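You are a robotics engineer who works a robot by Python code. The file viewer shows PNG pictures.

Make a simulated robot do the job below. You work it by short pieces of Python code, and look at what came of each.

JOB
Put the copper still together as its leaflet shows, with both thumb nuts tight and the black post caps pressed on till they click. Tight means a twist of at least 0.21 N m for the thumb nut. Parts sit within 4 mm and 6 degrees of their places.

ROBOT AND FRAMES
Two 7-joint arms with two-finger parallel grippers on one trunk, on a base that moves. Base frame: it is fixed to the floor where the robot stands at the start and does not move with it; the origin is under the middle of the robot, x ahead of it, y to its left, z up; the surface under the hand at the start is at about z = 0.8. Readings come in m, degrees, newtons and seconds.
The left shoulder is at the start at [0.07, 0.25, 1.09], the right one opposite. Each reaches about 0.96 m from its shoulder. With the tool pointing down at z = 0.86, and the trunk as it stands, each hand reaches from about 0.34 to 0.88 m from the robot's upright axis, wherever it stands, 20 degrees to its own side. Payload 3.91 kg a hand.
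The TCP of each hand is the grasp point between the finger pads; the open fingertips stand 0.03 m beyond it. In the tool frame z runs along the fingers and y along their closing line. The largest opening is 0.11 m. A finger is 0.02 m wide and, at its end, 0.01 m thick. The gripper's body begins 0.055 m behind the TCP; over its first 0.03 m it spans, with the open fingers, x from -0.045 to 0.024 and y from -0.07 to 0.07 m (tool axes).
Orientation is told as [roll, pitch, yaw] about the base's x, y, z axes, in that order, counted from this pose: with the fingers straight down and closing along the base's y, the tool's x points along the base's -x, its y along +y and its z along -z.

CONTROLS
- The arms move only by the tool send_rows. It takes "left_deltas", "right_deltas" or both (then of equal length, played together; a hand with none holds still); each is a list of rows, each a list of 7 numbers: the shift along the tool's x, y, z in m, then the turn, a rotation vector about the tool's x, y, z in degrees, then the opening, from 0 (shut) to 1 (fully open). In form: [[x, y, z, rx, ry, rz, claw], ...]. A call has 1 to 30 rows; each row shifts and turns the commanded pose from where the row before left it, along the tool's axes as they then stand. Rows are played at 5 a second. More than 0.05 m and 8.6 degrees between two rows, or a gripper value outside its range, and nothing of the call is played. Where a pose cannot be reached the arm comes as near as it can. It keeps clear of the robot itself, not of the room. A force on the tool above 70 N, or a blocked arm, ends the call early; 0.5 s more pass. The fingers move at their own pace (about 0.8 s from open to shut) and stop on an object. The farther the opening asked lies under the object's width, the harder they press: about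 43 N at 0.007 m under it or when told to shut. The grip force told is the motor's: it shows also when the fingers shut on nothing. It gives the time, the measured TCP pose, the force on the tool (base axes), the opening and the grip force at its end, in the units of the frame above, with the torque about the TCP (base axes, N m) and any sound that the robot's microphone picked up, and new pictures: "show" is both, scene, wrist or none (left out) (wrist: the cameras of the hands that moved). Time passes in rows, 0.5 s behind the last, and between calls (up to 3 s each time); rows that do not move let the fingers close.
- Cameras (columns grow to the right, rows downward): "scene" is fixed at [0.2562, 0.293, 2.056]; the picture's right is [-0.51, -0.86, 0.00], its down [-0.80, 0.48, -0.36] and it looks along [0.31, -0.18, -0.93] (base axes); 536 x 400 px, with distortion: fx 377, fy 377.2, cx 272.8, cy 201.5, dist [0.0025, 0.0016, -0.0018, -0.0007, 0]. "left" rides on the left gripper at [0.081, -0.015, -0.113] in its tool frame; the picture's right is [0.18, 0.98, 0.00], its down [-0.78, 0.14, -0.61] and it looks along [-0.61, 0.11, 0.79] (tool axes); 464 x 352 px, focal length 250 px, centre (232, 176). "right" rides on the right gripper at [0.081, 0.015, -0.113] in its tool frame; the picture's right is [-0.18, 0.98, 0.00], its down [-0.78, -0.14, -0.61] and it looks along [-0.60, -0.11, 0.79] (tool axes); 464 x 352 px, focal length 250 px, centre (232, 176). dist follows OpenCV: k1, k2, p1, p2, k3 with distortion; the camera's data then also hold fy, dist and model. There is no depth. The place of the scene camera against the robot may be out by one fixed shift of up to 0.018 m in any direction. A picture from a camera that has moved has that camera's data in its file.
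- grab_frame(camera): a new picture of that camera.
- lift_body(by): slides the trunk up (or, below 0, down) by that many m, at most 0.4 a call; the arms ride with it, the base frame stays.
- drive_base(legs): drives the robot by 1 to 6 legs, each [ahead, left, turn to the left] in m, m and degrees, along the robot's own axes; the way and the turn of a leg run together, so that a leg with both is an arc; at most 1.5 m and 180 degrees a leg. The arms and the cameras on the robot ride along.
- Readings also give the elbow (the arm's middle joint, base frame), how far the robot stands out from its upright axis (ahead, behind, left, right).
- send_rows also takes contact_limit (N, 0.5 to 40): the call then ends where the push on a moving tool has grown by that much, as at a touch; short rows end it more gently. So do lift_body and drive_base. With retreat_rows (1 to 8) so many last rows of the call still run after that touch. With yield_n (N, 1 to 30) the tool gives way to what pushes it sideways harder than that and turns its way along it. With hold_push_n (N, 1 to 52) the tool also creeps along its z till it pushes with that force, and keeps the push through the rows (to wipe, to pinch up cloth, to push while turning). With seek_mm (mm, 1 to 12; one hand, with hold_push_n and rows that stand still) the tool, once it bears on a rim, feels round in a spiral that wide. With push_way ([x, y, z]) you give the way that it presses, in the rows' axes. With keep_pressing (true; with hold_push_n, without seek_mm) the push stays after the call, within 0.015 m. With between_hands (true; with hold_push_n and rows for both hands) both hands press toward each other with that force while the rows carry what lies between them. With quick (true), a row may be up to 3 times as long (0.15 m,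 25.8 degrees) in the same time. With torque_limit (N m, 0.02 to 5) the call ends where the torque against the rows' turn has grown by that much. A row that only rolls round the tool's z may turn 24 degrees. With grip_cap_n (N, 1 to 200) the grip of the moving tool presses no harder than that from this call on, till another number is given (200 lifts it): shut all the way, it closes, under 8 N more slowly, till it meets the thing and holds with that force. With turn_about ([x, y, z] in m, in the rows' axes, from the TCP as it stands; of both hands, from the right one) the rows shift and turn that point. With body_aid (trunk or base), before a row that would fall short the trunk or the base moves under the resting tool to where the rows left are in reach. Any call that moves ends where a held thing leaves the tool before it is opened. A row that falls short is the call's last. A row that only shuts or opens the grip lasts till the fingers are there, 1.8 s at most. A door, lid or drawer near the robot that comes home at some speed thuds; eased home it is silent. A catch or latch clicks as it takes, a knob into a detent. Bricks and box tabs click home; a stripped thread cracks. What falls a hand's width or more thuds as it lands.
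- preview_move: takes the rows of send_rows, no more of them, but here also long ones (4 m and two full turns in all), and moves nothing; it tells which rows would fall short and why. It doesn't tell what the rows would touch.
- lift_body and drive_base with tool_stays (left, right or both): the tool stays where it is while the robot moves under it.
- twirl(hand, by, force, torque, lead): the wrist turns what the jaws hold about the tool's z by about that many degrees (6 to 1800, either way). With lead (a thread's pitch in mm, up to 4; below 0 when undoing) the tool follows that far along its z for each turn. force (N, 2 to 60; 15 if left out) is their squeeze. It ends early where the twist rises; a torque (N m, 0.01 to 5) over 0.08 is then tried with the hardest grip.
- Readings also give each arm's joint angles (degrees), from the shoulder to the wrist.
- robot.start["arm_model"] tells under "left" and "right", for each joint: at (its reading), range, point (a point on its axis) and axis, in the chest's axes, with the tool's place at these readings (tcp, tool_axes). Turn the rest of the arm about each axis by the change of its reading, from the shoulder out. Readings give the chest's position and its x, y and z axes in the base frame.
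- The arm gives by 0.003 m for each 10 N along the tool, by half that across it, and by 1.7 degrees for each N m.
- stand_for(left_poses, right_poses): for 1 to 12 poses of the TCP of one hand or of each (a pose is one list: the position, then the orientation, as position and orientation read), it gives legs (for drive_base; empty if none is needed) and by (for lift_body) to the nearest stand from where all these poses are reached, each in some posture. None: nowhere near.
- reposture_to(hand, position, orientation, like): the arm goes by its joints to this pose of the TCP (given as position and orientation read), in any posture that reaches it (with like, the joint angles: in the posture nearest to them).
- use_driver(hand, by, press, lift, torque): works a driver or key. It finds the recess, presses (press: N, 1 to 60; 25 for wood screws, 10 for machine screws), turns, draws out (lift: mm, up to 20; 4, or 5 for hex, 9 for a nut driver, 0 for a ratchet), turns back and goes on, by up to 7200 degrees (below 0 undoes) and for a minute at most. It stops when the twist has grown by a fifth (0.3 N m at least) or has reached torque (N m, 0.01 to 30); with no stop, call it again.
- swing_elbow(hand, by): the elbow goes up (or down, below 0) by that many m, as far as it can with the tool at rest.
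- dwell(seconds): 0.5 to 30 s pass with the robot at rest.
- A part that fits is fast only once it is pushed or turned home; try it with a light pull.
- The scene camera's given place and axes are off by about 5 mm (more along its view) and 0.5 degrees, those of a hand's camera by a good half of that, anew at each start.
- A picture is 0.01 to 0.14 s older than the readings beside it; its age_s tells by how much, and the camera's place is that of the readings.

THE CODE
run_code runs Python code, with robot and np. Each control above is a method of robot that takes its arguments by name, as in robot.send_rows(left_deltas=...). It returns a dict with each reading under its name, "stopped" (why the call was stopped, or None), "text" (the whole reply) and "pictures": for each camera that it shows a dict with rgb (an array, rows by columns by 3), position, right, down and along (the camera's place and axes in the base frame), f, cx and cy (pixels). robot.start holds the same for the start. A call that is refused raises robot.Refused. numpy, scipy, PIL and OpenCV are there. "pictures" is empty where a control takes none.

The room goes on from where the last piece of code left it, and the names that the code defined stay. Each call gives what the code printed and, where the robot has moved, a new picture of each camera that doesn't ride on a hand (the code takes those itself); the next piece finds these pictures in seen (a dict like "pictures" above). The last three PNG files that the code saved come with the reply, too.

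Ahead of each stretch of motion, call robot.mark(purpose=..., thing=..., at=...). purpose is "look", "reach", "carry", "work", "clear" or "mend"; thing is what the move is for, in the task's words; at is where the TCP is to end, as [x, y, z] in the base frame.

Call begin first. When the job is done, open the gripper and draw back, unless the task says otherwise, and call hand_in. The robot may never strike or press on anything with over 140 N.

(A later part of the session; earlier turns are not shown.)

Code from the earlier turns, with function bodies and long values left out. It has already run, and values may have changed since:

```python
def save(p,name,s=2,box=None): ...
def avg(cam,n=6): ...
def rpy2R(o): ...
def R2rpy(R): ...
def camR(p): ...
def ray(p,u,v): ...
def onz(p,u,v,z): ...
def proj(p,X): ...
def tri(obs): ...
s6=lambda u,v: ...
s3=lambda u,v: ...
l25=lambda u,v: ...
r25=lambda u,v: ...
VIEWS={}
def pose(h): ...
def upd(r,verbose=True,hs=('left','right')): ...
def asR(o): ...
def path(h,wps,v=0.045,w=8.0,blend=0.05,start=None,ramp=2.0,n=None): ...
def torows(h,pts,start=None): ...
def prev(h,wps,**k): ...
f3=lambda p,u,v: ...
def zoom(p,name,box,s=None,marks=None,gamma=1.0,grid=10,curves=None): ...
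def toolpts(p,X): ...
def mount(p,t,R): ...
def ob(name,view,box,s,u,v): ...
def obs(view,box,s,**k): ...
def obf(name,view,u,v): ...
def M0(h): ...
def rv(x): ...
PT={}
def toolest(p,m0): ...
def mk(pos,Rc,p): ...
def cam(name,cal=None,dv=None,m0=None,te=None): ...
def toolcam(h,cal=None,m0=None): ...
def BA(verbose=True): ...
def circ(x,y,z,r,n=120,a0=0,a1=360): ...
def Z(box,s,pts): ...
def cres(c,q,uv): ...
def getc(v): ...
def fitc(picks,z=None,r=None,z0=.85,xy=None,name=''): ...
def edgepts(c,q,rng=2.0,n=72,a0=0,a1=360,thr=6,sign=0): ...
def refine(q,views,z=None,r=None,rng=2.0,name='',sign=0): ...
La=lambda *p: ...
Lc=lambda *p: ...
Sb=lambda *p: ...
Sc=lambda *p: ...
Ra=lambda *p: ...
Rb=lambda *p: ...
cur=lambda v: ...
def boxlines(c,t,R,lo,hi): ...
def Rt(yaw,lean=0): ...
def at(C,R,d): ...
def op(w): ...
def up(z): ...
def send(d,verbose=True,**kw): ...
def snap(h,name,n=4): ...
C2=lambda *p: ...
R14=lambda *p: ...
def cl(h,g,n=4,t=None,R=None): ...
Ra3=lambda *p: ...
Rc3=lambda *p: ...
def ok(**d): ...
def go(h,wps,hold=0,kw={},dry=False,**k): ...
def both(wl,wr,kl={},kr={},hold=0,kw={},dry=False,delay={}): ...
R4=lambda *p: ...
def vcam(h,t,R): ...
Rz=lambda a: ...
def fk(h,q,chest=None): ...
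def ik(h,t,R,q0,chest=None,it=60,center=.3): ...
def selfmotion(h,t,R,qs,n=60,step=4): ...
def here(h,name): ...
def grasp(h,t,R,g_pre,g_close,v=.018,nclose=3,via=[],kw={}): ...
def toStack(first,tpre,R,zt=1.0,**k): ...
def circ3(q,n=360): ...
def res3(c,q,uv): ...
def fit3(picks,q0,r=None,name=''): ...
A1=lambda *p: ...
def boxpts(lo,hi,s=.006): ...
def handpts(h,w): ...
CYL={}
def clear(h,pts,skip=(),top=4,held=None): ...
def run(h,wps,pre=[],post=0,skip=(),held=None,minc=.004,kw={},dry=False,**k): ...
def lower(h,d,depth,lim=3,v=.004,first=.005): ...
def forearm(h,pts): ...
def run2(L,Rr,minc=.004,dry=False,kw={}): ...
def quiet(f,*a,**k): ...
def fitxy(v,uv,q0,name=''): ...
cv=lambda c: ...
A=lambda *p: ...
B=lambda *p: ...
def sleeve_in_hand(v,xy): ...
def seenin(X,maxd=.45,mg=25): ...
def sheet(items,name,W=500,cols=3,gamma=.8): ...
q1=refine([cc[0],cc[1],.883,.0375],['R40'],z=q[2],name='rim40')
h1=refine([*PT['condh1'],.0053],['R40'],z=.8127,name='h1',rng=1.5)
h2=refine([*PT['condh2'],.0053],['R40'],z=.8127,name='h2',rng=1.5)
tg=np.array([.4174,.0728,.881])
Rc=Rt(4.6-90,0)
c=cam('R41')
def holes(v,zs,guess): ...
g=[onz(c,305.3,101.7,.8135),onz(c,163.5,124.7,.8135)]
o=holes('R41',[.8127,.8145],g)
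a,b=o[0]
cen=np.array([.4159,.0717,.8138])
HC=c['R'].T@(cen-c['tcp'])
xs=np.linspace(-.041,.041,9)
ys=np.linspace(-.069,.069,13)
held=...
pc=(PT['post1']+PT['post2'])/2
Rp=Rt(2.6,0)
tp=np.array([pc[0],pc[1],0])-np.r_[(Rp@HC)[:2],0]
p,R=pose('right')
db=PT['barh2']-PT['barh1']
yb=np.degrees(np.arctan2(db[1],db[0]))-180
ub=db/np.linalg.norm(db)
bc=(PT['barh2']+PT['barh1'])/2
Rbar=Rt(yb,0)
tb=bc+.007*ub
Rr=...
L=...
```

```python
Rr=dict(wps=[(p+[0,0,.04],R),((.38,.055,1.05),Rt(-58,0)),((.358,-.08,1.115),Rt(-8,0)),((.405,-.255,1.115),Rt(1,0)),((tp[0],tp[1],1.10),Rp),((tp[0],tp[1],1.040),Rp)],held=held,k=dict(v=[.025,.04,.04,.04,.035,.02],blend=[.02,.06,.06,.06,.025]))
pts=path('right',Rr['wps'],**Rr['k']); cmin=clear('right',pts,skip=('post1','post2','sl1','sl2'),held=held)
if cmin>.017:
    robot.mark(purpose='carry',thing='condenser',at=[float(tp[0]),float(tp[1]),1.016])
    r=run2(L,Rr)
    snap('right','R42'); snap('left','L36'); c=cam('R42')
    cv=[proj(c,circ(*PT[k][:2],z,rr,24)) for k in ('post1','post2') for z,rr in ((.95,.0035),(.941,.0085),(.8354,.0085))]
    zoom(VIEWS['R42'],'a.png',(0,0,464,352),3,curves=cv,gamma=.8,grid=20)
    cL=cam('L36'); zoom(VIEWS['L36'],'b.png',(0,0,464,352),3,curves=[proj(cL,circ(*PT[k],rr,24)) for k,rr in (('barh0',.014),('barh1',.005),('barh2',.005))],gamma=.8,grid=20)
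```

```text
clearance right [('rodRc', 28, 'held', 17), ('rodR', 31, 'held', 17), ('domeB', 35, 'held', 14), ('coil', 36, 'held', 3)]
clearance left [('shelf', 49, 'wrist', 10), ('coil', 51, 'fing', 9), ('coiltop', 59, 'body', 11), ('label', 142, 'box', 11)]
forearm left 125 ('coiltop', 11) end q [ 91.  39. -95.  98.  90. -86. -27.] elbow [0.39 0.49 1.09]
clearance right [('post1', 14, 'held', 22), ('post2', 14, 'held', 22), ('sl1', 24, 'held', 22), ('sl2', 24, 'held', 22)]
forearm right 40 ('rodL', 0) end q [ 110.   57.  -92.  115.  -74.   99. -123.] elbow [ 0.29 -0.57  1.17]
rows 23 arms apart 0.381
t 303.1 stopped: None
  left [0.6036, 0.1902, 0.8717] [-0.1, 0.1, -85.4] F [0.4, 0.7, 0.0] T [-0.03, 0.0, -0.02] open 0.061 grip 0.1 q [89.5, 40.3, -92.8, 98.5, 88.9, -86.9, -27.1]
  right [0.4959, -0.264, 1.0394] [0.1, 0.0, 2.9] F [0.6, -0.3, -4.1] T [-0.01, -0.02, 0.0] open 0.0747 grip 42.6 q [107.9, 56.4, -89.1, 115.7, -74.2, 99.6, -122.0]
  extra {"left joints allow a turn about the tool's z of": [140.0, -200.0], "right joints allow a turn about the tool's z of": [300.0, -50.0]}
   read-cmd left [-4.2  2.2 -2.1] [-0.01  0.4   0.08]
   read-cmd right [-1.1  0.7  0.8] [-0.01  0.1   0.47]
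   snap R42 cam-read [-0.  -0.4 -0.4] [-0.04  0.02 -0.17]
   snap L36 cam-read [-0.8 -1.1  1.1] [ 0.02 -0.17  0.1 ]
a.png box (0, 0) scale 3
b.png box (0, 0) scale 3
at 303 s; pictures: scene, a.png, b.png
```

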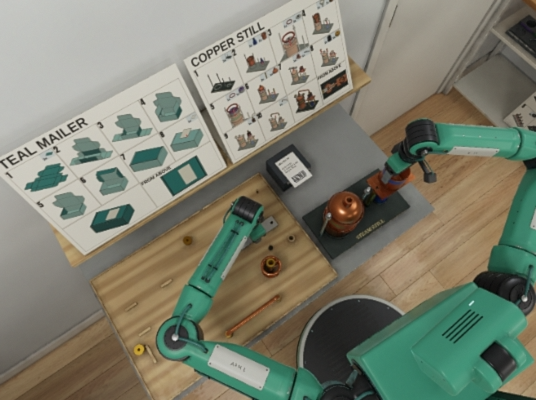

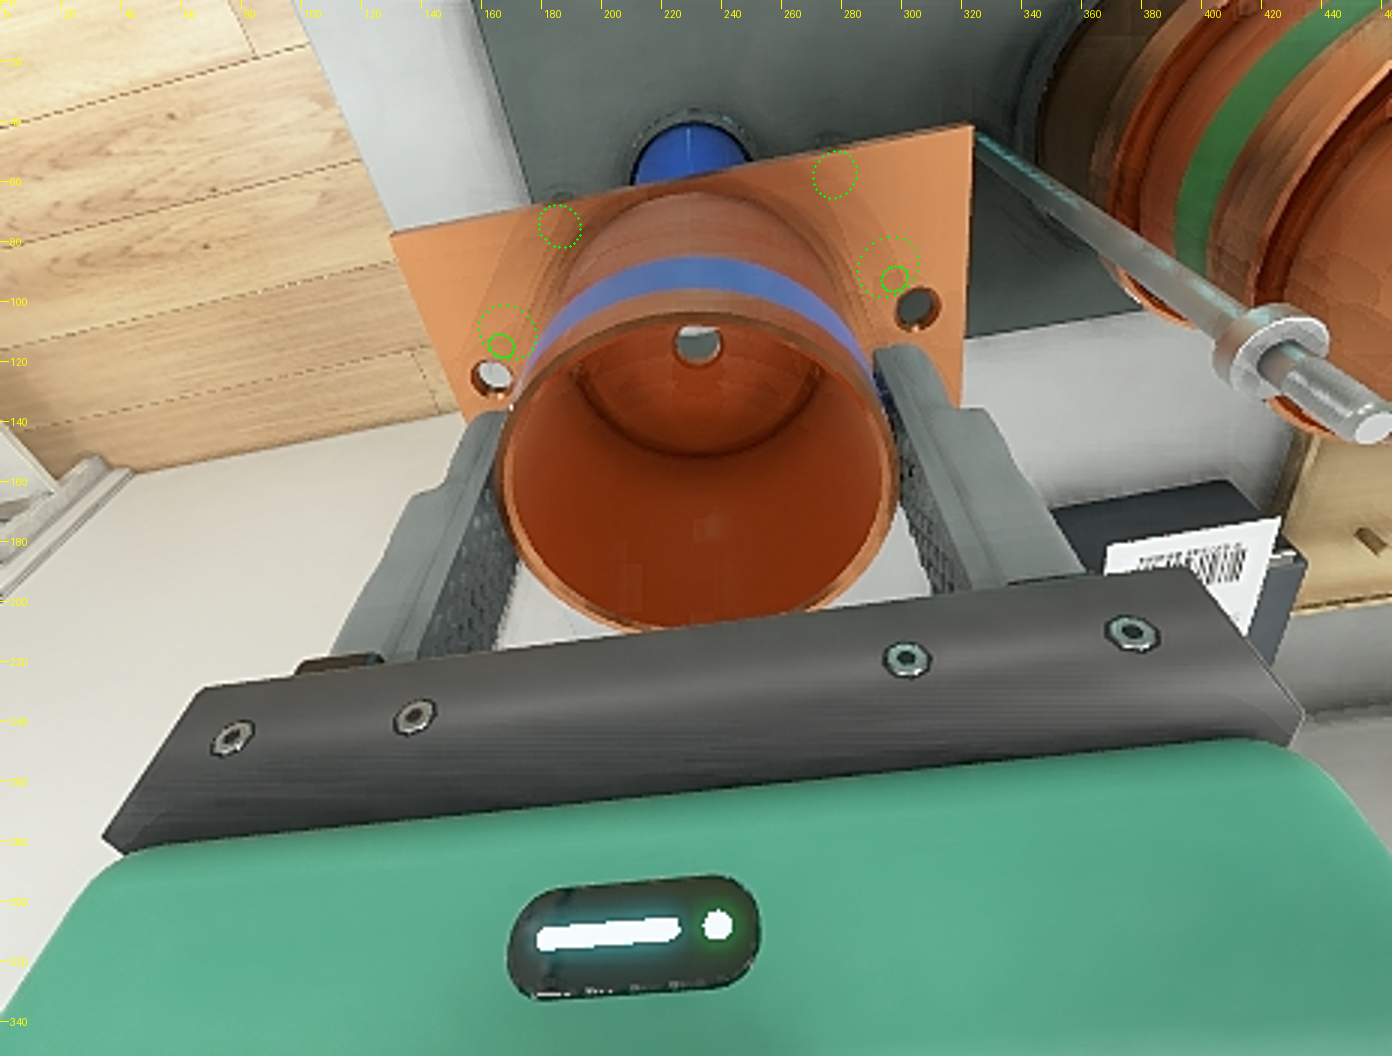

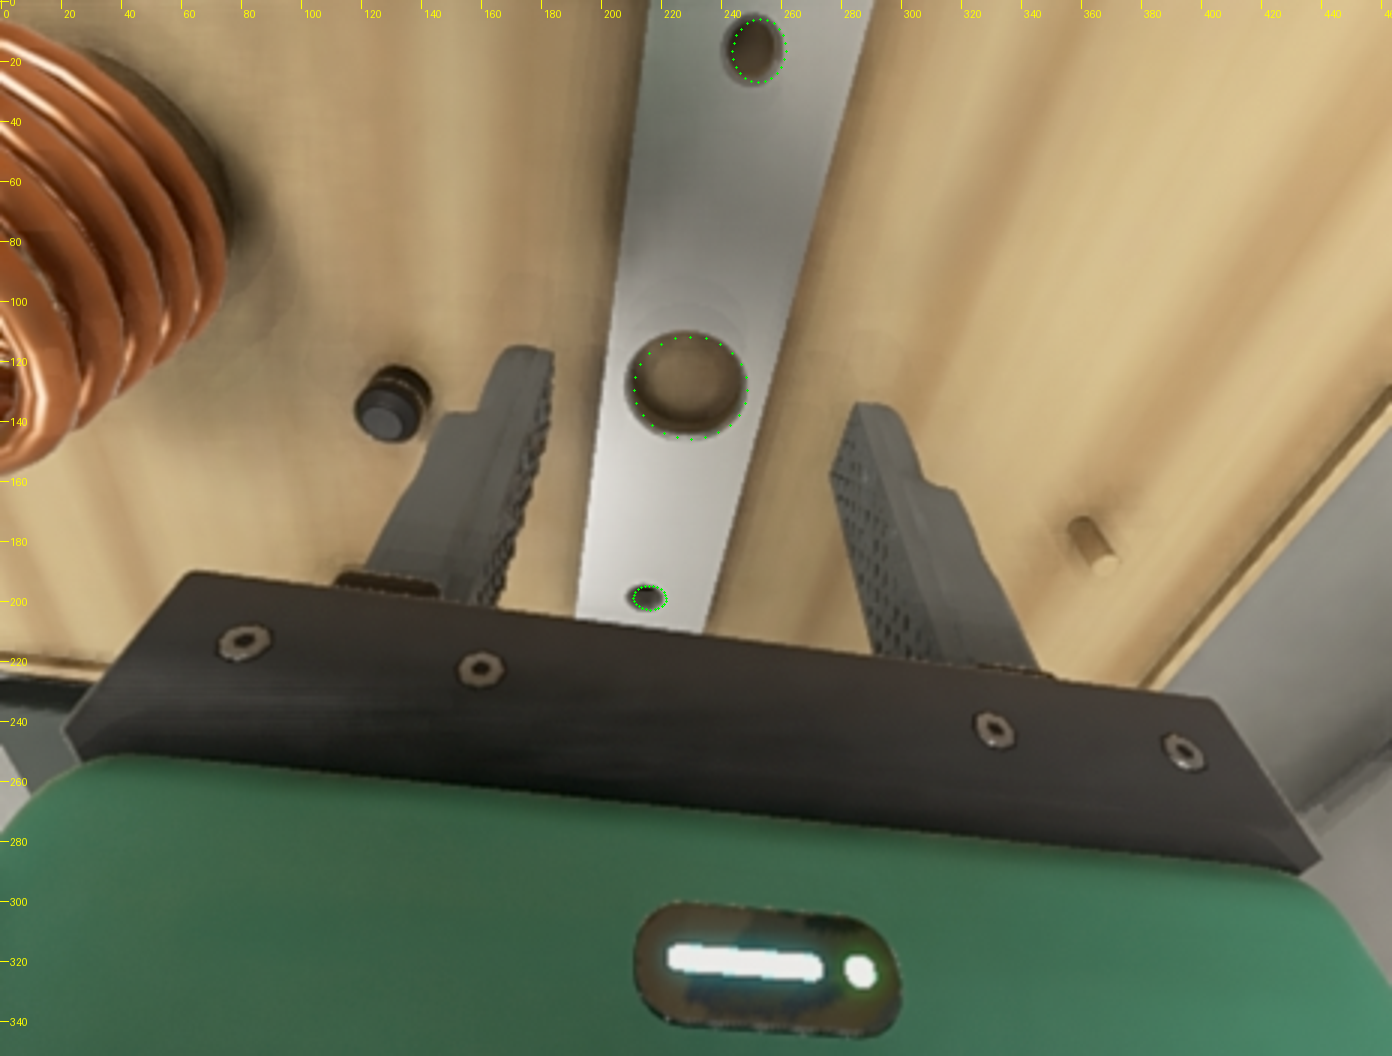

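```python
zt=c['tcp'][2]-HC[2]
g=[onz(c,305.3,102.3,zt),onz(c,163.5,125.3,zt)]
a=refine([*g[0][:2],zt,.006],['R42'],z=zt,r=.006,rng=1.5); b=refine([*g[1][:2],zt,.006],['R42'],z=zt,r=.006,rng=1.5)
print('tcp',c['tcp'],'hole-post',(a[:2]-PT['post1'][:2])*1e3,(b[:2]-PT['post2'][:2])*1e3,np.linalg.norm((a-b)[:2]))
zoom(VIEWS['R42'],'a.png',(140,80,330,140),8,curves=[proj(c,circ(*a,16)),proj(c,circ(*b,16))],gamma=.8)
zoom(VIEWS['R42'],'b.png',(310,30,464,160),9,curves=[proj(c,circ(*PT['rodR'],.003,24)),proj(c,circ(*PT['colR'],.011,40)),proj(c,circ(*PT['rodRb'],.004,16))],gamma=.8)
```

```text
[ 0.4948 -0.2079  0.9693  0.006 ] med 0.21 68
 [ 0.5003 -0.3205  0.9693  0.006 ] med 0.42 53
tcp [ 0.4959 -0.2643  1.0392] hole-post [1.2227 1.7981] [1.7273 0.9524] 0.11270869510869078
a.png box (140, 80) scale 8
b.png box (310, 30) scale 9
at 303 s; pictures: a.png, b.png
```

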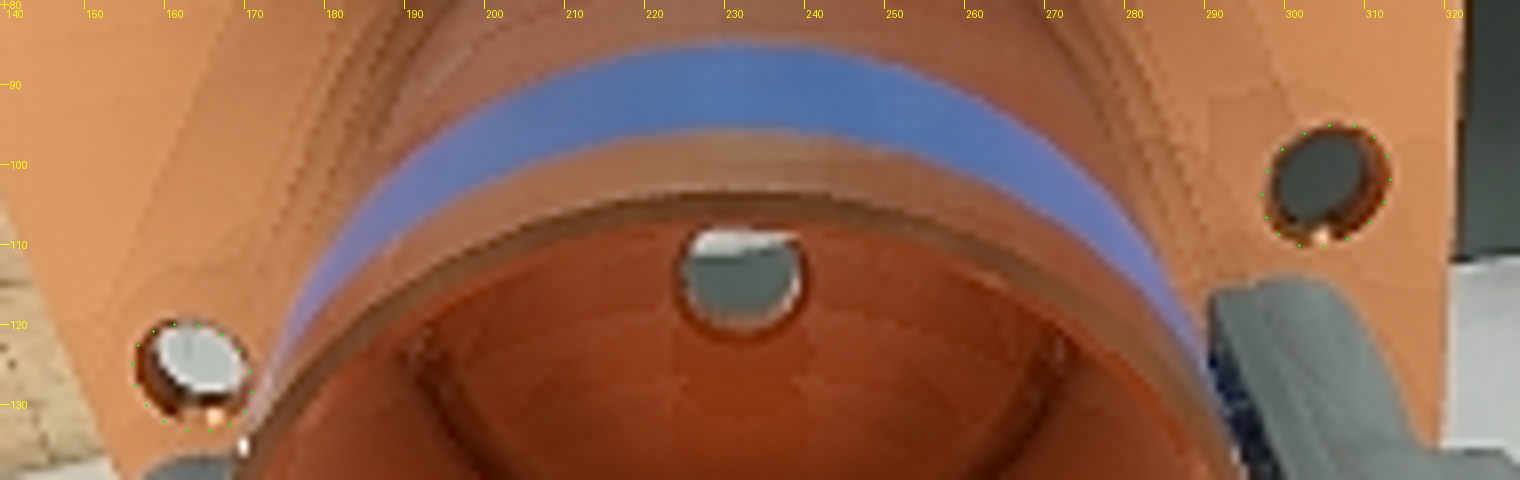

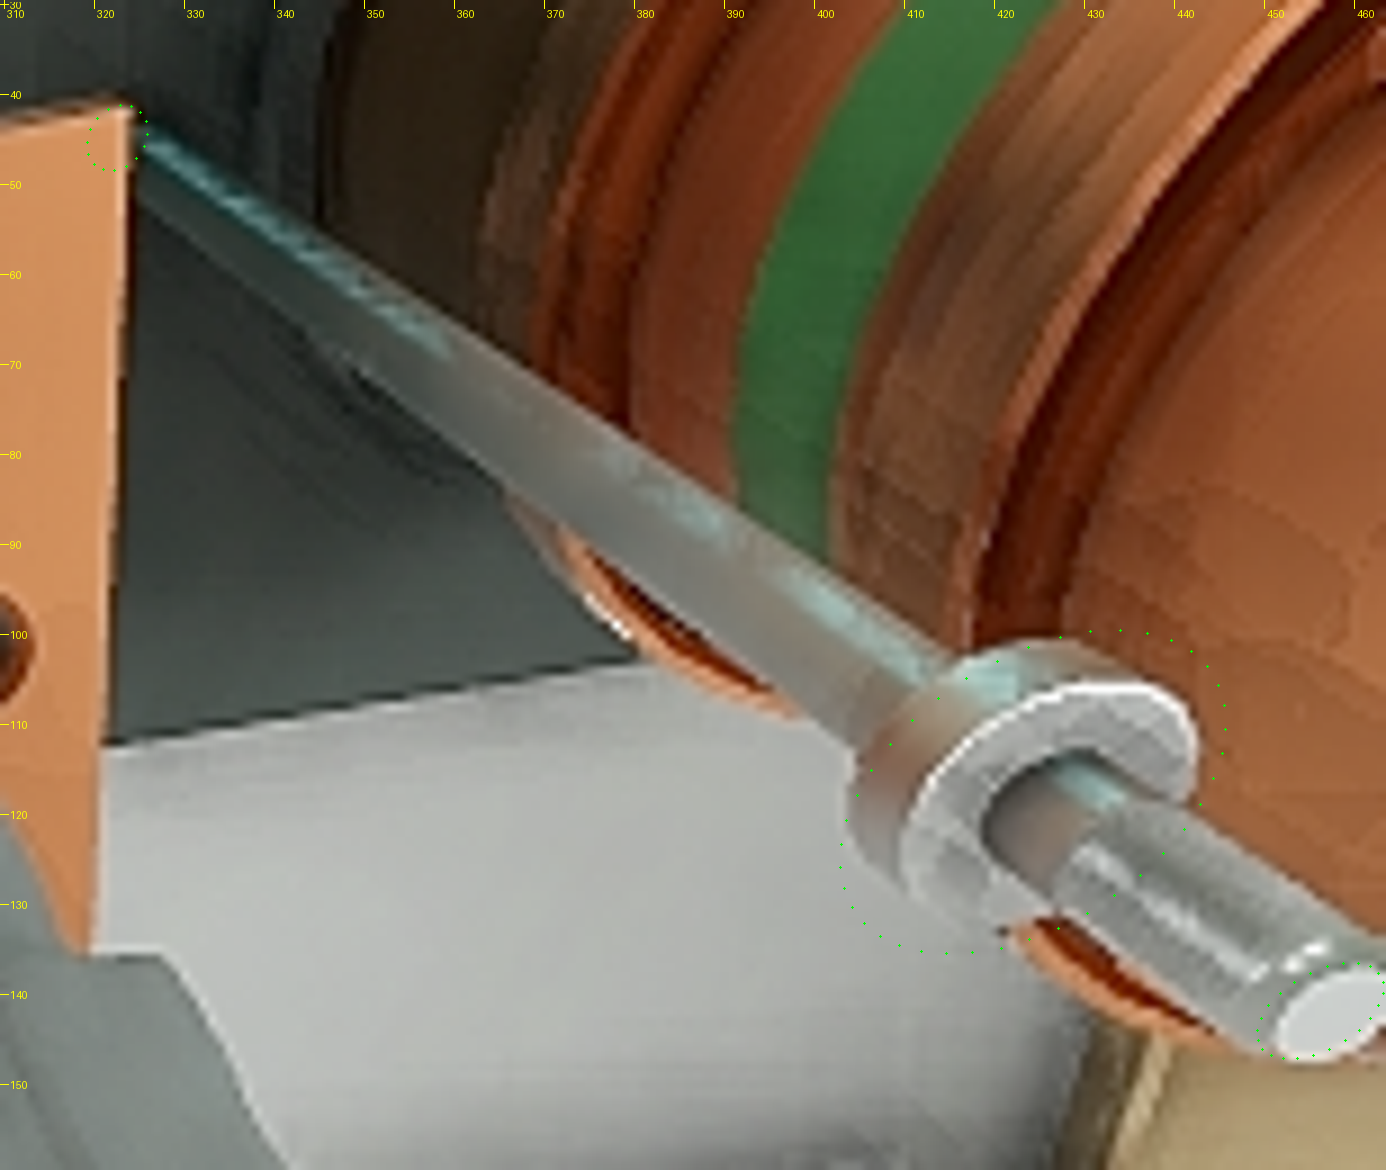

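```python
robot.mark(purpose='carry',thing='condenser',at=[float(tp[0]),float(tp[1]),1.016])
r=lower('right',[-.0013,-.0013],.030,lim=5,v=.004,first=.006)
print(r['stopped'])
snap('right','R43'); c=cam('R43'); print(c['tcp'])
cv=[proj(c,circ(*PT[k][:2],z,rr,24)) for k in ('post1','post2') for z,rr in ((.95,.0035),)]
zoom(VIEWS['R43'],'a.png',(120,30,350,170),6,curves=cv,gamma=.8,grid=20)
```

```text
t 305.5 stopped: stopped in row 9 (right hand): the force on the tool changed by as much as was asked; the commanded pose now lies on the row's line, as far along as the tool got
  right [0.4941, -0.2662, 1.0159] [0.0, 0.0, 2.9] F [0.3, 0.3, -2.8] T [-0.08, 0.0, 0.01] open 0.0747 grip 43.5 q [105.5, 57.2, -89.7, 117.2, -76.6, 97.9, -121.8]
  extra {"right joints allow a turn about the tool's z of": [300.0, -50.0], 'stopped in row 9 (right hand)': "the force on the tool changed by as much as was asked; the commanded pose now lies on the row's line, as far along as the tool got"}
   read-cmd right [-0.5 -0.9  6.5] [-0.1  -0.01 -0.  ]
moved [ -1.8  -2.2 -23.5]
stopped in row 9 (right hand): the force on the tool changed by as much as was asked; the commanded pose now lies on the row's line, as far along as the tool got
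   snap R43 cam-read [ 0.3  0.4 -0.6] [-0.03 -0.03 -0.21]
[ 0.4942 -0.2661  1.0156]
a.png box (120, 30) scale 6
at 305 s; pictures: scene, a.png
```

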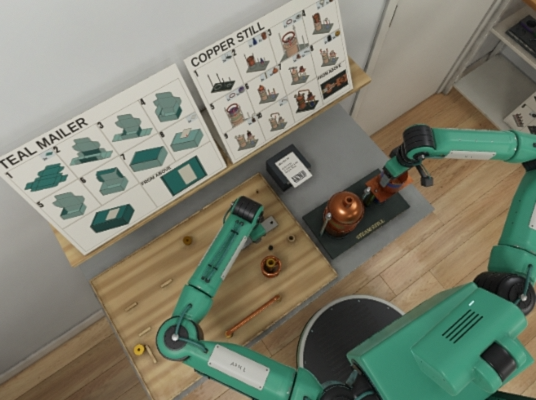

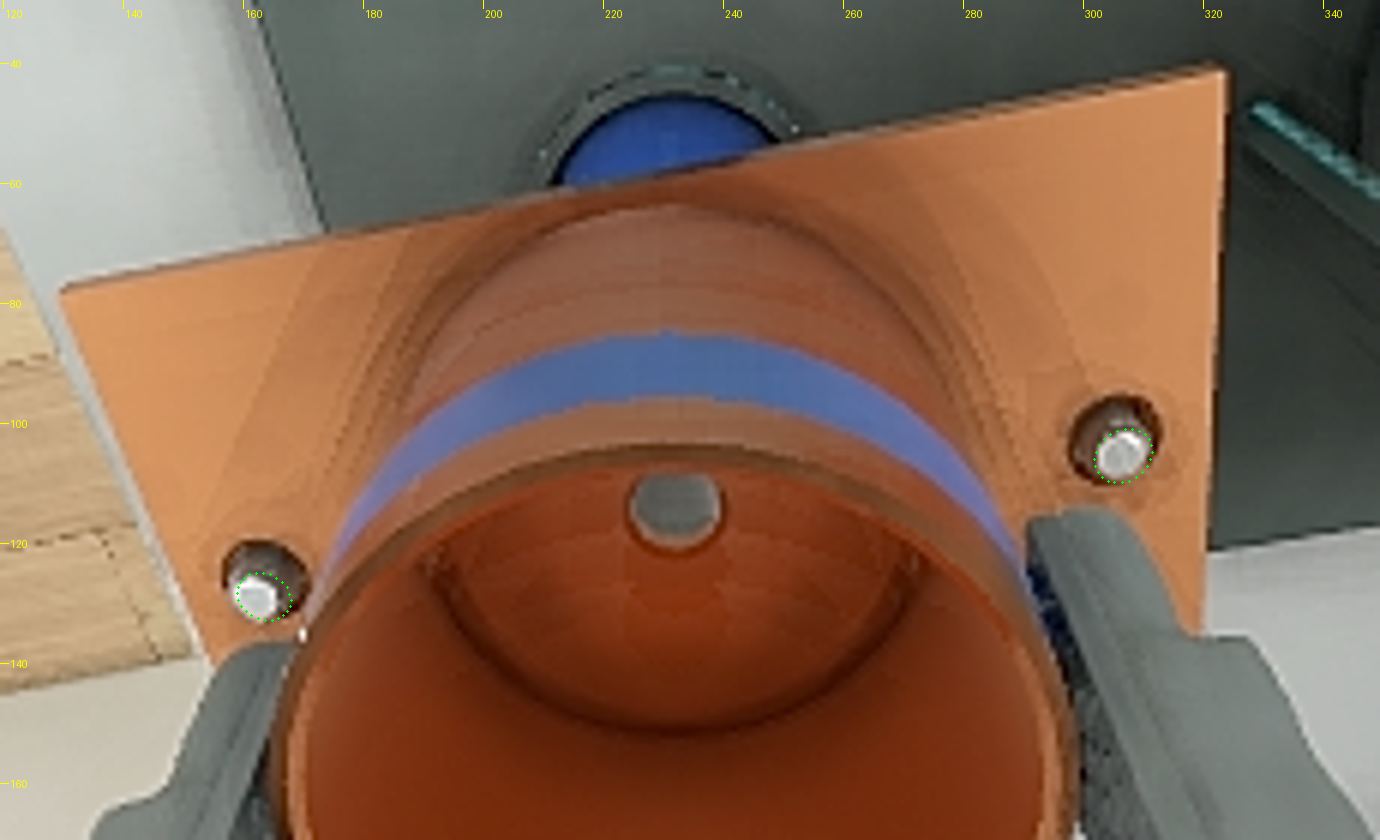

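```python
CYL['cond']=(.4958,-.2657,.038,.94,1.017); CYL['plate']=(.4958,-.2657,.068,.94,.946)
cL=cam('L36')
for z in (.816,):
    b2=refine([*onz(cL,250.8,16,z)[:2],z,.006],['L36'],z=z,rng=1.5,name='h2'); b0=refine([*onz(cL,228.5,128,z)[:2],z,.015],['L36'],z=z,rng=1.5,name='h0'); b1=refine([*onz(cL,215,199,z)[:2],z,.006],['L36'],z=z,rng=1.2,name='h1')
    print(np.linalg.norm((b2-b0)[:2]),np.linalg.norm((b1-b0)[:2]),np.degrees(np.arctan2(*(b2-b1)[1::-1])))
zoom(VIEWS['L36'],'b.png',(170,0,300,215),5,curves=[proj(cL,circ(*x,24)) for x in (b0,b1,b2)],gamma=.8)
print(cL['tcp'],pose('left')[0])
tpark=np.array([.39,-.435,1.075]); Rpark=Rt(40,42); vc=vcam('right',tpark,Rpark)
print(vc['position'],proj(vc,[PT['post2'],PT['post1'],PT['rodR'],PT['rodL'],[.4875,-.08,1.052],[.496,-.266,1.05]]).round(0))
p,R=pose('right')
wR=[(p+[0,0,.06],R,op(.098)),((.45,-.35,1.115),Rt(18,15),op(.098)),(tpark,Rpark,op(.098))]
pts=path('right',wR,v=[.025,.04,.04],blend=[.025,.05],start=(p,R,op(.098))); clear('right',pts); forearm('right',pts); ok(right=torows('right',pts))
```

```text
h2 [0.5967 0.2534 0.816  0.0058] med 0.09 66
h0 [0.6022 0.1819 0.816  0.015 ] med 0.08 63
h1 [0.6078 0.1099 0.816  0.0055] med 0.07 72
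0.07172519717877615 0.07224331404675158 94.41647697090433
b.png box (170, 0) scale 5
[0.6033 0.1897 0.8723] [0.6035 0.1902 0.8716]
[ 0.2761 -0.5104  1.1055] [[250.  92.]
 [313. 104.]
 [350. 167.]
 [400. 168.]
 [379. 171.]
 [296. 170.]]
clearance right [('cond', 12, 'fing', 0), ('rodRc', 36, 'fing', 0), ('post1', 41, 'fing', 0), ('post2', 41, 'fing', 0)]
forearm right 137 ('cond', 0) end q [ 127.  107.  -96.  129.  -69.   78. -172.] elbow [-0.   -0.64  1.03]
Traceback (most recent call last):
  File "code97", line 13, in <module>
    pts=path('right',wR,v=[.025,.04,.04],blend=[.025,.05],start=(p,R,op(.098))); clear('right',pts); forearm('right',pts); ok(right=torows('right',pts))
                                                                                                                           ~~^^^^^^^^^^^^^^^^^^^^^^^^^^^
  File "code22", line 17, in ok
    if 'every row is in reach' not in t: raise RuntimeError(t)
                                         ^^^^^^^^^^^^^^^^^^^^^
RuntimeError: right hand would fall short: row 10, 11, 12 (row 10: joint 7 at its end (1 is at the shoulder); short by 0.02 m and 6.0 degrees; another posture of the arm reaches the last pose; with body_aid the robot looks for a place from which the rows are in reach)
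at 305 s; pictures: scene, b.png
```

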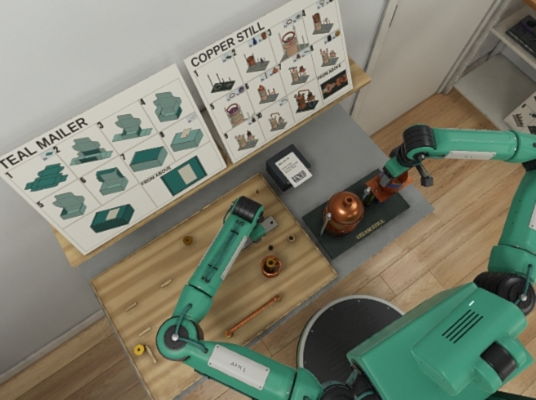

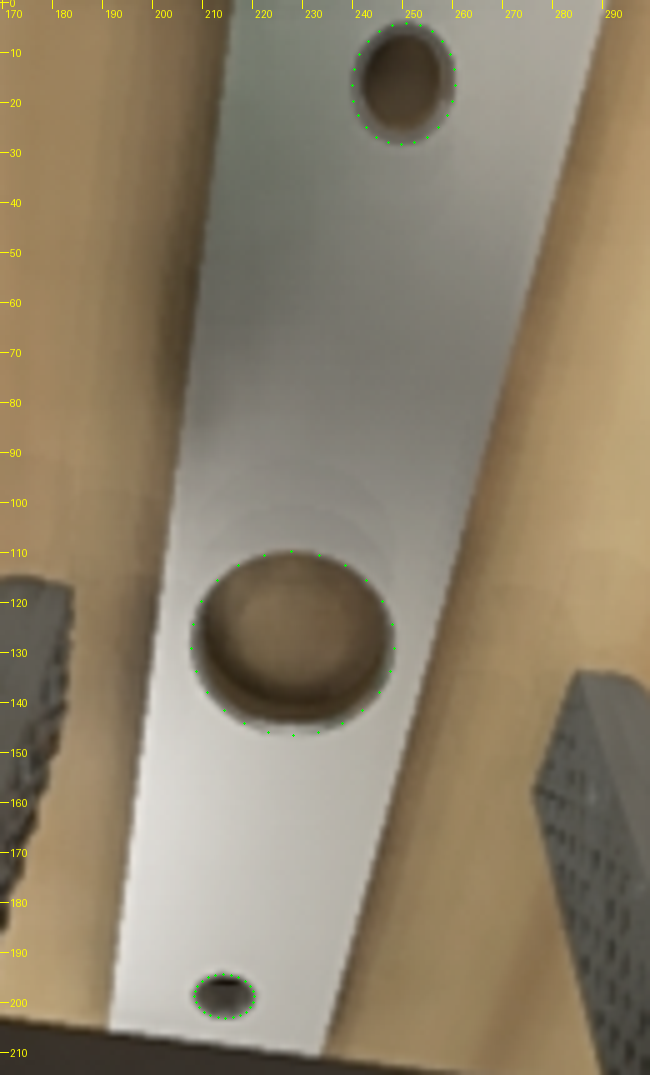

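```python
tpark=np.array([.385,-.42,1.075]); Rpark=Rt(27,40); vc=vcam('right',tpark,Rpark)
print(vc['position'],proj(vc,[PT['post2'],PT['post1'],PT['rodR'],PT['rodL'],[.4875,-.08,1.052],[.496,-.266,1.05]]).round(0))
wR=[(p+[0,0,.06],R,op(.098)),((.45,-.345,1.11),Rt(14,14),op(.098)),(tpark,Rpark,op(.098))]
ub=(b2-b1)[:3]/np.linalg.norm((b2-b1)[:3]); Rbar=Rt(94.42-180,0); tb=b0[:3]+.007*ub; tb[2]=.8392; tb[:2]+=[.0002,.0004]
Rr=dict(wps=wR,pre=[op(.098)]*2,k=dict(v=[.025,.04,.04],blend=[.025,.05]))
L=dict(wps=[(tb+[0,0,.012],Rbar,op(.058)),(tb,Rbar,op(.056))],post=[op(.056)]+[0]*3,delay=3,k=dict(v=[.012,.008]))
run2(L,Rr,dry=True)
robot.mark(purpose='reach',thing='clamp bar',at=tb.tolist())
r=run2(L,Rr)
snap('left','L37'); snap('right','R44'); cL=cam('L37'); c=cam('R44'); print(cL['tcp'])
zoom(VIEWS['L37'],'b.png',(0,0,464,352),3,curves=[proj(cL,circ(*x,24)) for x in (b0,b1,b2)],gamma=.8,grid=20)
zoom(VIEWS['R44'],'a.png',(160,20,464,240),5,curves=[proj(c,circ(*PT[k],.0035,12)) for k in ('post1','post2','rodR','rodL')],gamma=.8,grid=20)
```

```text
[ 0.258  -0.4673  1.1103] [[266.  91.]
 [342.  95.]
 [392. 163.]
 [465. 160.]
 [432. 165.]
 [320. 169.]]
clearance left [('coil', 39, 'body', 5), ('shelf', 52, 'wrist', 0), ('coiltop', 57, 'body', 4), ('label', 137, 'box', 5)]
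forearm left 97 ('coiltop', 5) end q [ 87.  40. -95.  98.  87. -84. -28.] elbow [0.39 0.49 1.07]
clearance right [('cond', 12, 'fing', 2), ('rodRc', 36, 'fing', 0), ('post1', 41, 'fing', 0), ('post2', 41, 'fing', 0)]
forearm right 137 ('cond', 0) end q [ 114.  106.  -83.  136.  -76.   76. -172.] elbow [-0.01 -0.64  1.06]
rows 13 arms apart 0.469
clearance left [('coil', 39, 'body', 5), ('shelf', 52, 'wrist', 0), ('coiltop', 57, 'body', 4), ('label', 137, 'box', 5)]
forearm left 97 ('coiltop', 5) end q [ 87.  40. -95.  98.  87. -84. -28.] elbow [0.39 0.49 1.07]
clearance right [('cond', 12, 'fing', 2), ('rodRc', 36, 'fing', 0), ('post1', 41, 'fing', 0), ('post2', 41, 'fing', 0)]
forearm right 137 ('cond', 0) end q [ 114.  106.  -83.  136.  -76.   76. -172.] elbow [-0.01 -0.64  1.06]
rows 13 arms apart 0.469
t 308.9 stopped: None
  left [0.6033, 0.1894, 0.8415] [0.2, -0.2, -85.3] F [0.0, 0.0, 0.1] T [0.02, -0.08, -0.01] open 0.0397 grip 43.3 q [86.6, 40.1, -93.7, 98.1, 86.3, -84.3, -27.0]
  right [0.3856, -0.4222, 1.0735] [-0.1, -40.0, 26.9] F [1.0, -0.1, 0.1] T [0.01, 0.0, -0.01] open 0.0977 grip 0.1 q [137.3, 106.4, -101.7, 135.5, -78.5, 82.6, -172.7]
  extra {"left joints allow a turn about the tool's z of": [140.0, -200.0], "right joints allow a turn about the tool's z of": [340.0, 0.0]}
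   read-cmd left [-3.1  2.3  0.1] [-0.19  0.19  0.36]
   read-cmd right [ 0.6 -2.2 -1.5] [-0.07 -0.03 -0.16]
   snap L37 cam-read [-1.3 -1.  -1. ] [ 0.22 -0.04  0.08]
   snap R44 cam-read [-0.3  2.3  1.3] [0.06 0.08 0.03]
[0.6027 0.189  0.8409]
b.png box (0, 0) scale 3
a.png box (160, 20) scale 5
at 309 s; pictures: scene, b.png, a.png
```

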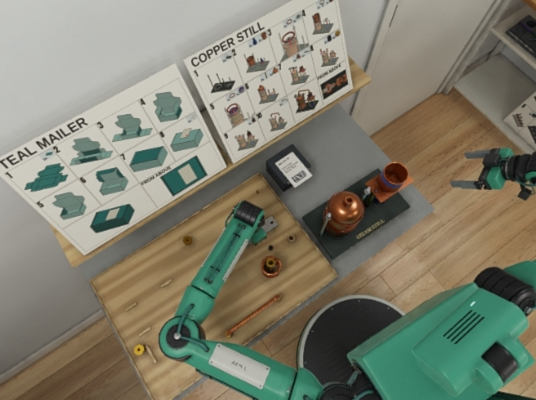

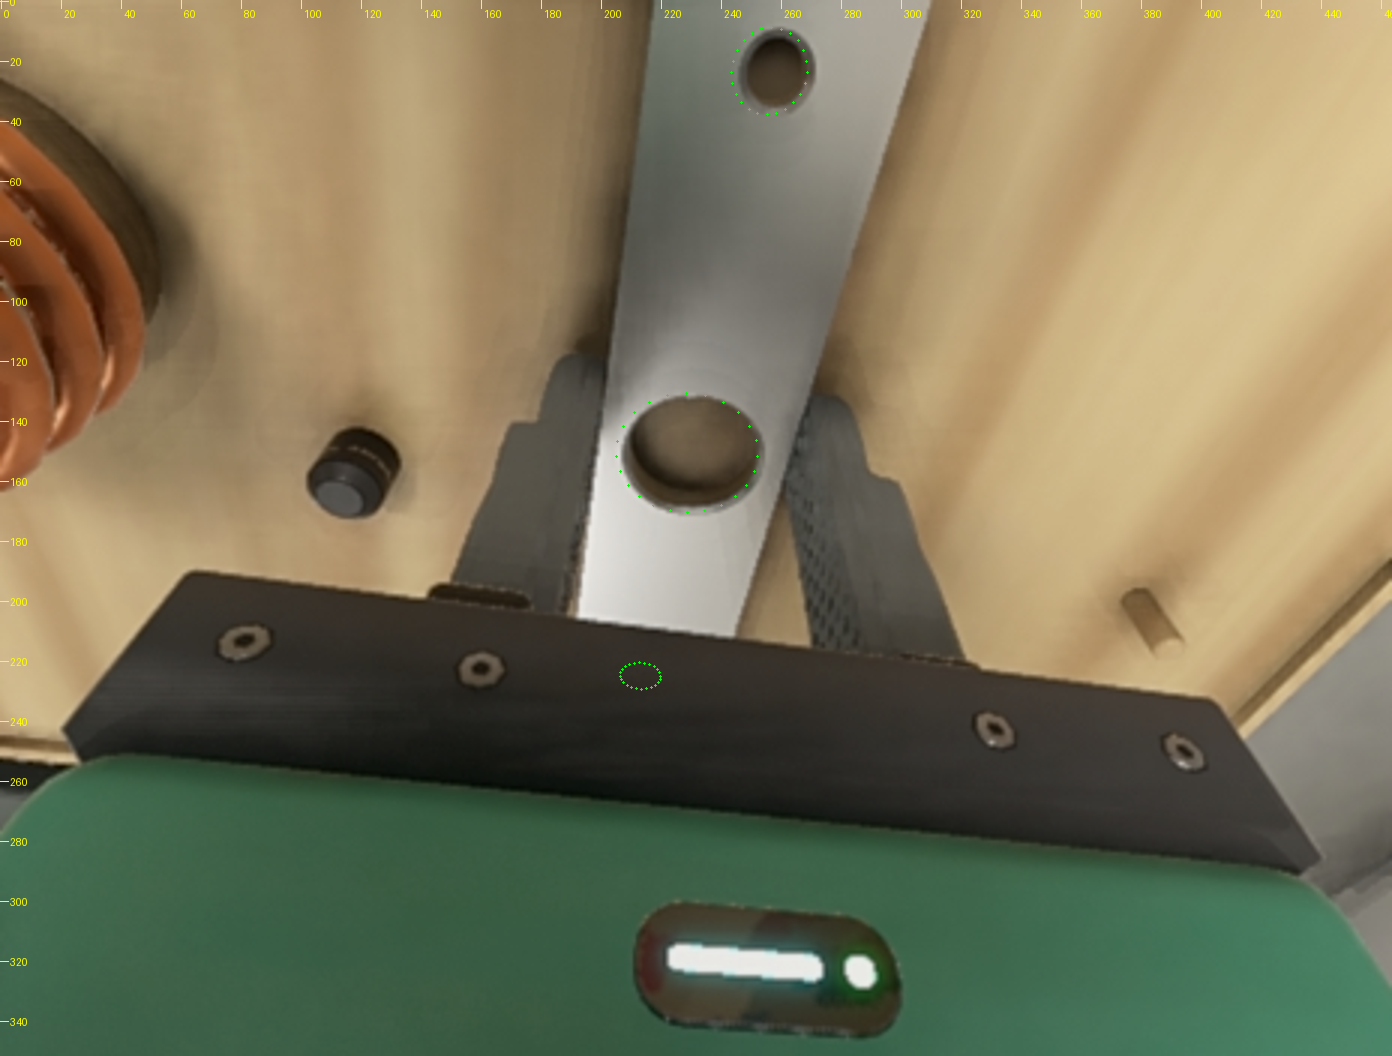

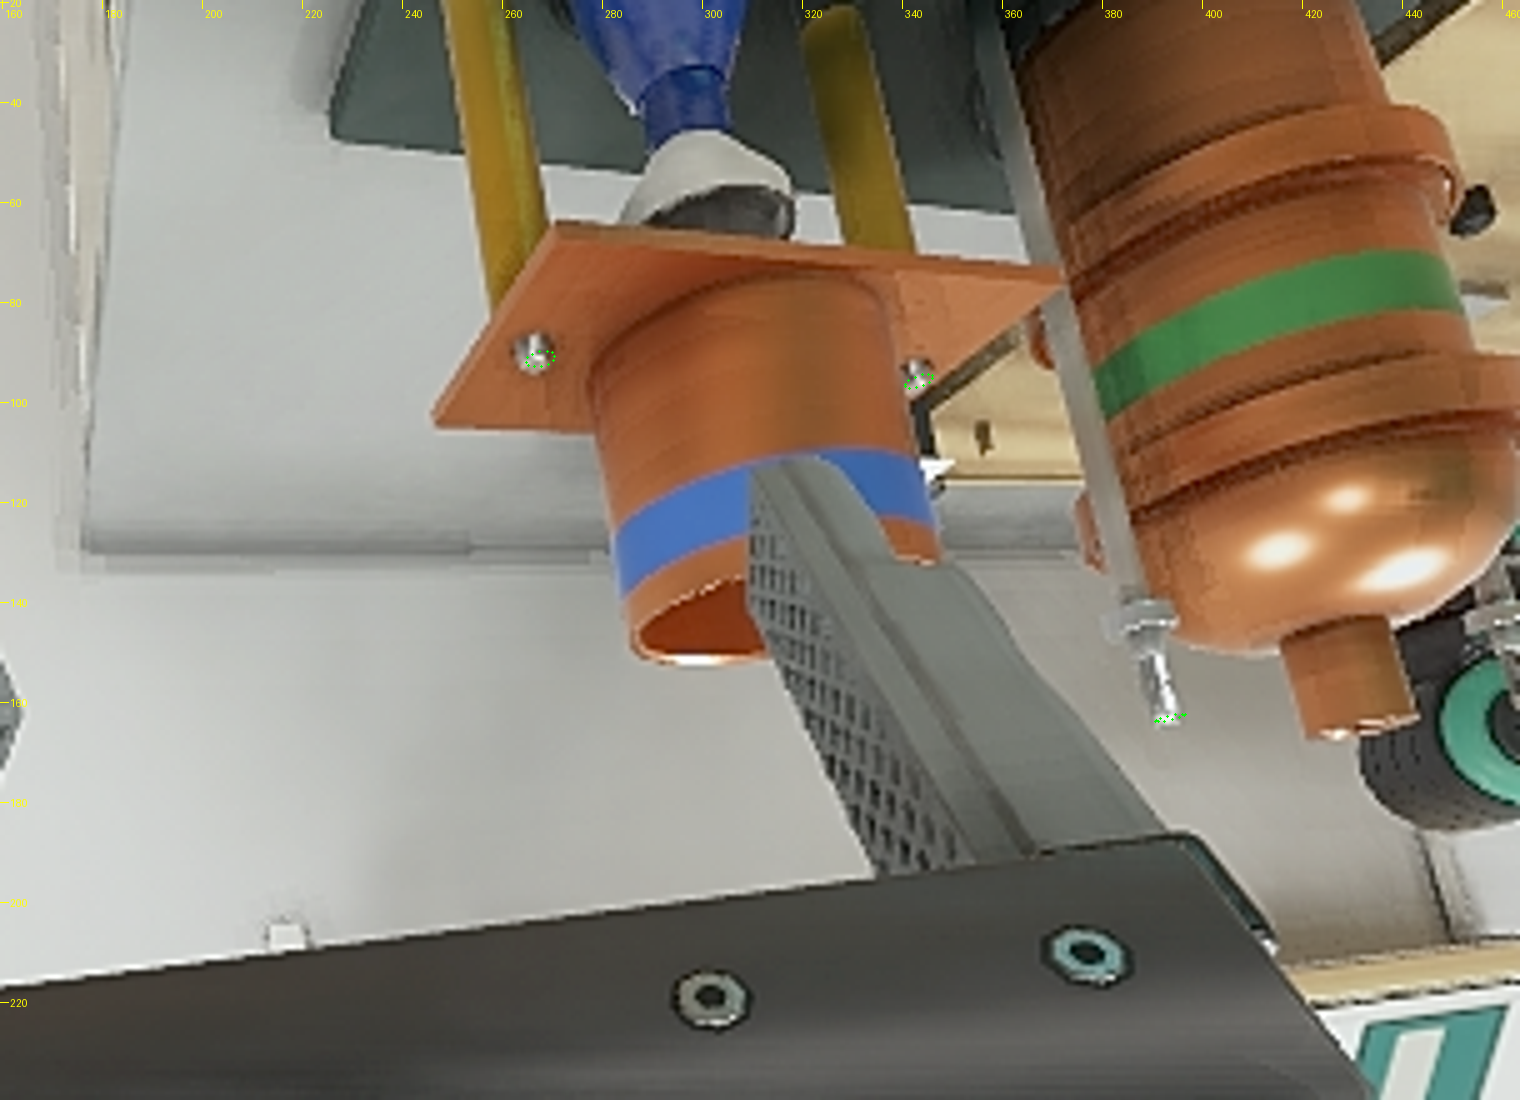

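```python
z=.816
b2=refine([*onz(cL,258.5,23,z)[:2],z,.0058],['L37'],z=z,rng=1.5,name='h2'); b0=refine([*onz(cL,230.5,150.5,z)[:2],z,.015],['L37'],z=z,rng=1.5,name='h0')
print(np.linalg.norm((b2-b0)[:2]))
B0=cL['R'].T@(b0[:3]-cL['tcp']); B2=cL['R'].T@(b2[:3]-cL['tcp']); print(B0,B2)
rm=(PT['rodL']+PT['rodR'])/2; dr=PT['rodL']-PT['rodR']; yr=np.degrees(np.arctan2(dr[1],dr[0]))-180; print(rm,yr)
Rb=Rt(yr+np.degrees(np.arctan2((B2-B0)[1],(B2-B0)[0])),0); tq=rm-Rb@B0; print(tq, tq+Rb@B2-PT['rodL'])
held=np.array([[x+B0[0],y,.033] for x in np.linspace(-.087,.087,21) for y in (-.02,0,.02)])
p,R=pose('left')
wps=[(p+[0,0,.05],R),((.575,.14,1.09),R),((.52,.02,1.14),Rb),((tq[0],tq[1],1.138),Rb),((tq[0],tq[1],1.098),Rb)]
K=dict(v=[.022,.04,.04,.035,.018],blend=[.025,.07,.05,.02])
pts=path('left',wps,**K); forearm('left',pts); clear('left',pts[:-3],held=held)
robot.mark(purpose='carry',thing='clamp bar',at=[float(tq[0]),float(tq[1]),1.054])
r=run('left',wps,held=held,**K)
snap('left','L38'); snap('right','R45'); cL=cam('L38'); c=cam('R45'); print(cL['tcp'])
zoom(VIEWS['L38'],'b.png',(120,0,350,220),5,curves=[proj(cL,circ(*PT['rodL'],.004,24)),proj(cL,circ(.4875,-.0802,1.052,.0125,40))],gamma=.8,grid=20)
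zoom(VIEWS['R45'],'a.png',(330,100,464,220),9,curves=[proj(c,circ(*PT[k],.0035,12)) for k in ('post1','post2','rodR','rodL')],gamma=.8,grid=20)
```

```text
h2 [0.598  0.2535 0.816  0.0059] med 0.09 61
h0 [0.6032 0.1827 0.816  0.0143] med 0.24 58
0.07100519424496221
[-0.0063 -0.0002  0.0249] [0.0647 0.0005 0.0248]
[ 0.4874 -0.0807  1.0459] -87.25769538624091
[ 0.4873 -0.0744  1.0708] [ 0.0001 -0.0011  0.0002]
forearm left 103 ('coiltop', 0) end q [112.   9. -86.  92. 112. -96.  -1.] elbow [0.44 0.29 1.24]
clearance left [('coil', 41, 'body', 0), ('neck', 47, 'held', 14), ('shelf', 50, 'wrist', 2), ('rodL', 53, 'held', 14)]
clearance left [('neck', 13, 'held', 17), ('rodL', 19, 'held', 17), ('rodR', 19, 'held', 17), ('coil', 41, 'body', 0)]
t 313.2 stopped: None
  left [0.4839, -0.0755, 1.096] [-0.4, 0.2, -86.8] F [0.0, 0.6, -4.1] T [0.03, 0.0, 0.01] open 0.0397 grip 42.4 q [111.9, 8.8, -85.4, 93.0, 112.2, -96.5, -0.6]
  extra {"left joints allow a turn about the tool's z of": [170.0, -200.0]}
   read-cmd left [-4.   1.3 -0.6] [-0.01  0.6   0.25]
   snap L38 cam-read [-1.4 -0.6 -0.8] [ 0.01 -0.15 -0.03]
   snap R45 cam-read [-0.3  2.3  1.2] [0.01 0.03 0.02]
[ 0.4833 -0.0758  1.0956]
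b.png box (120, 0) scale 5
a.png box (330, 100) scale 9
at 313 s; pictures: scene, b.png, a.png
```

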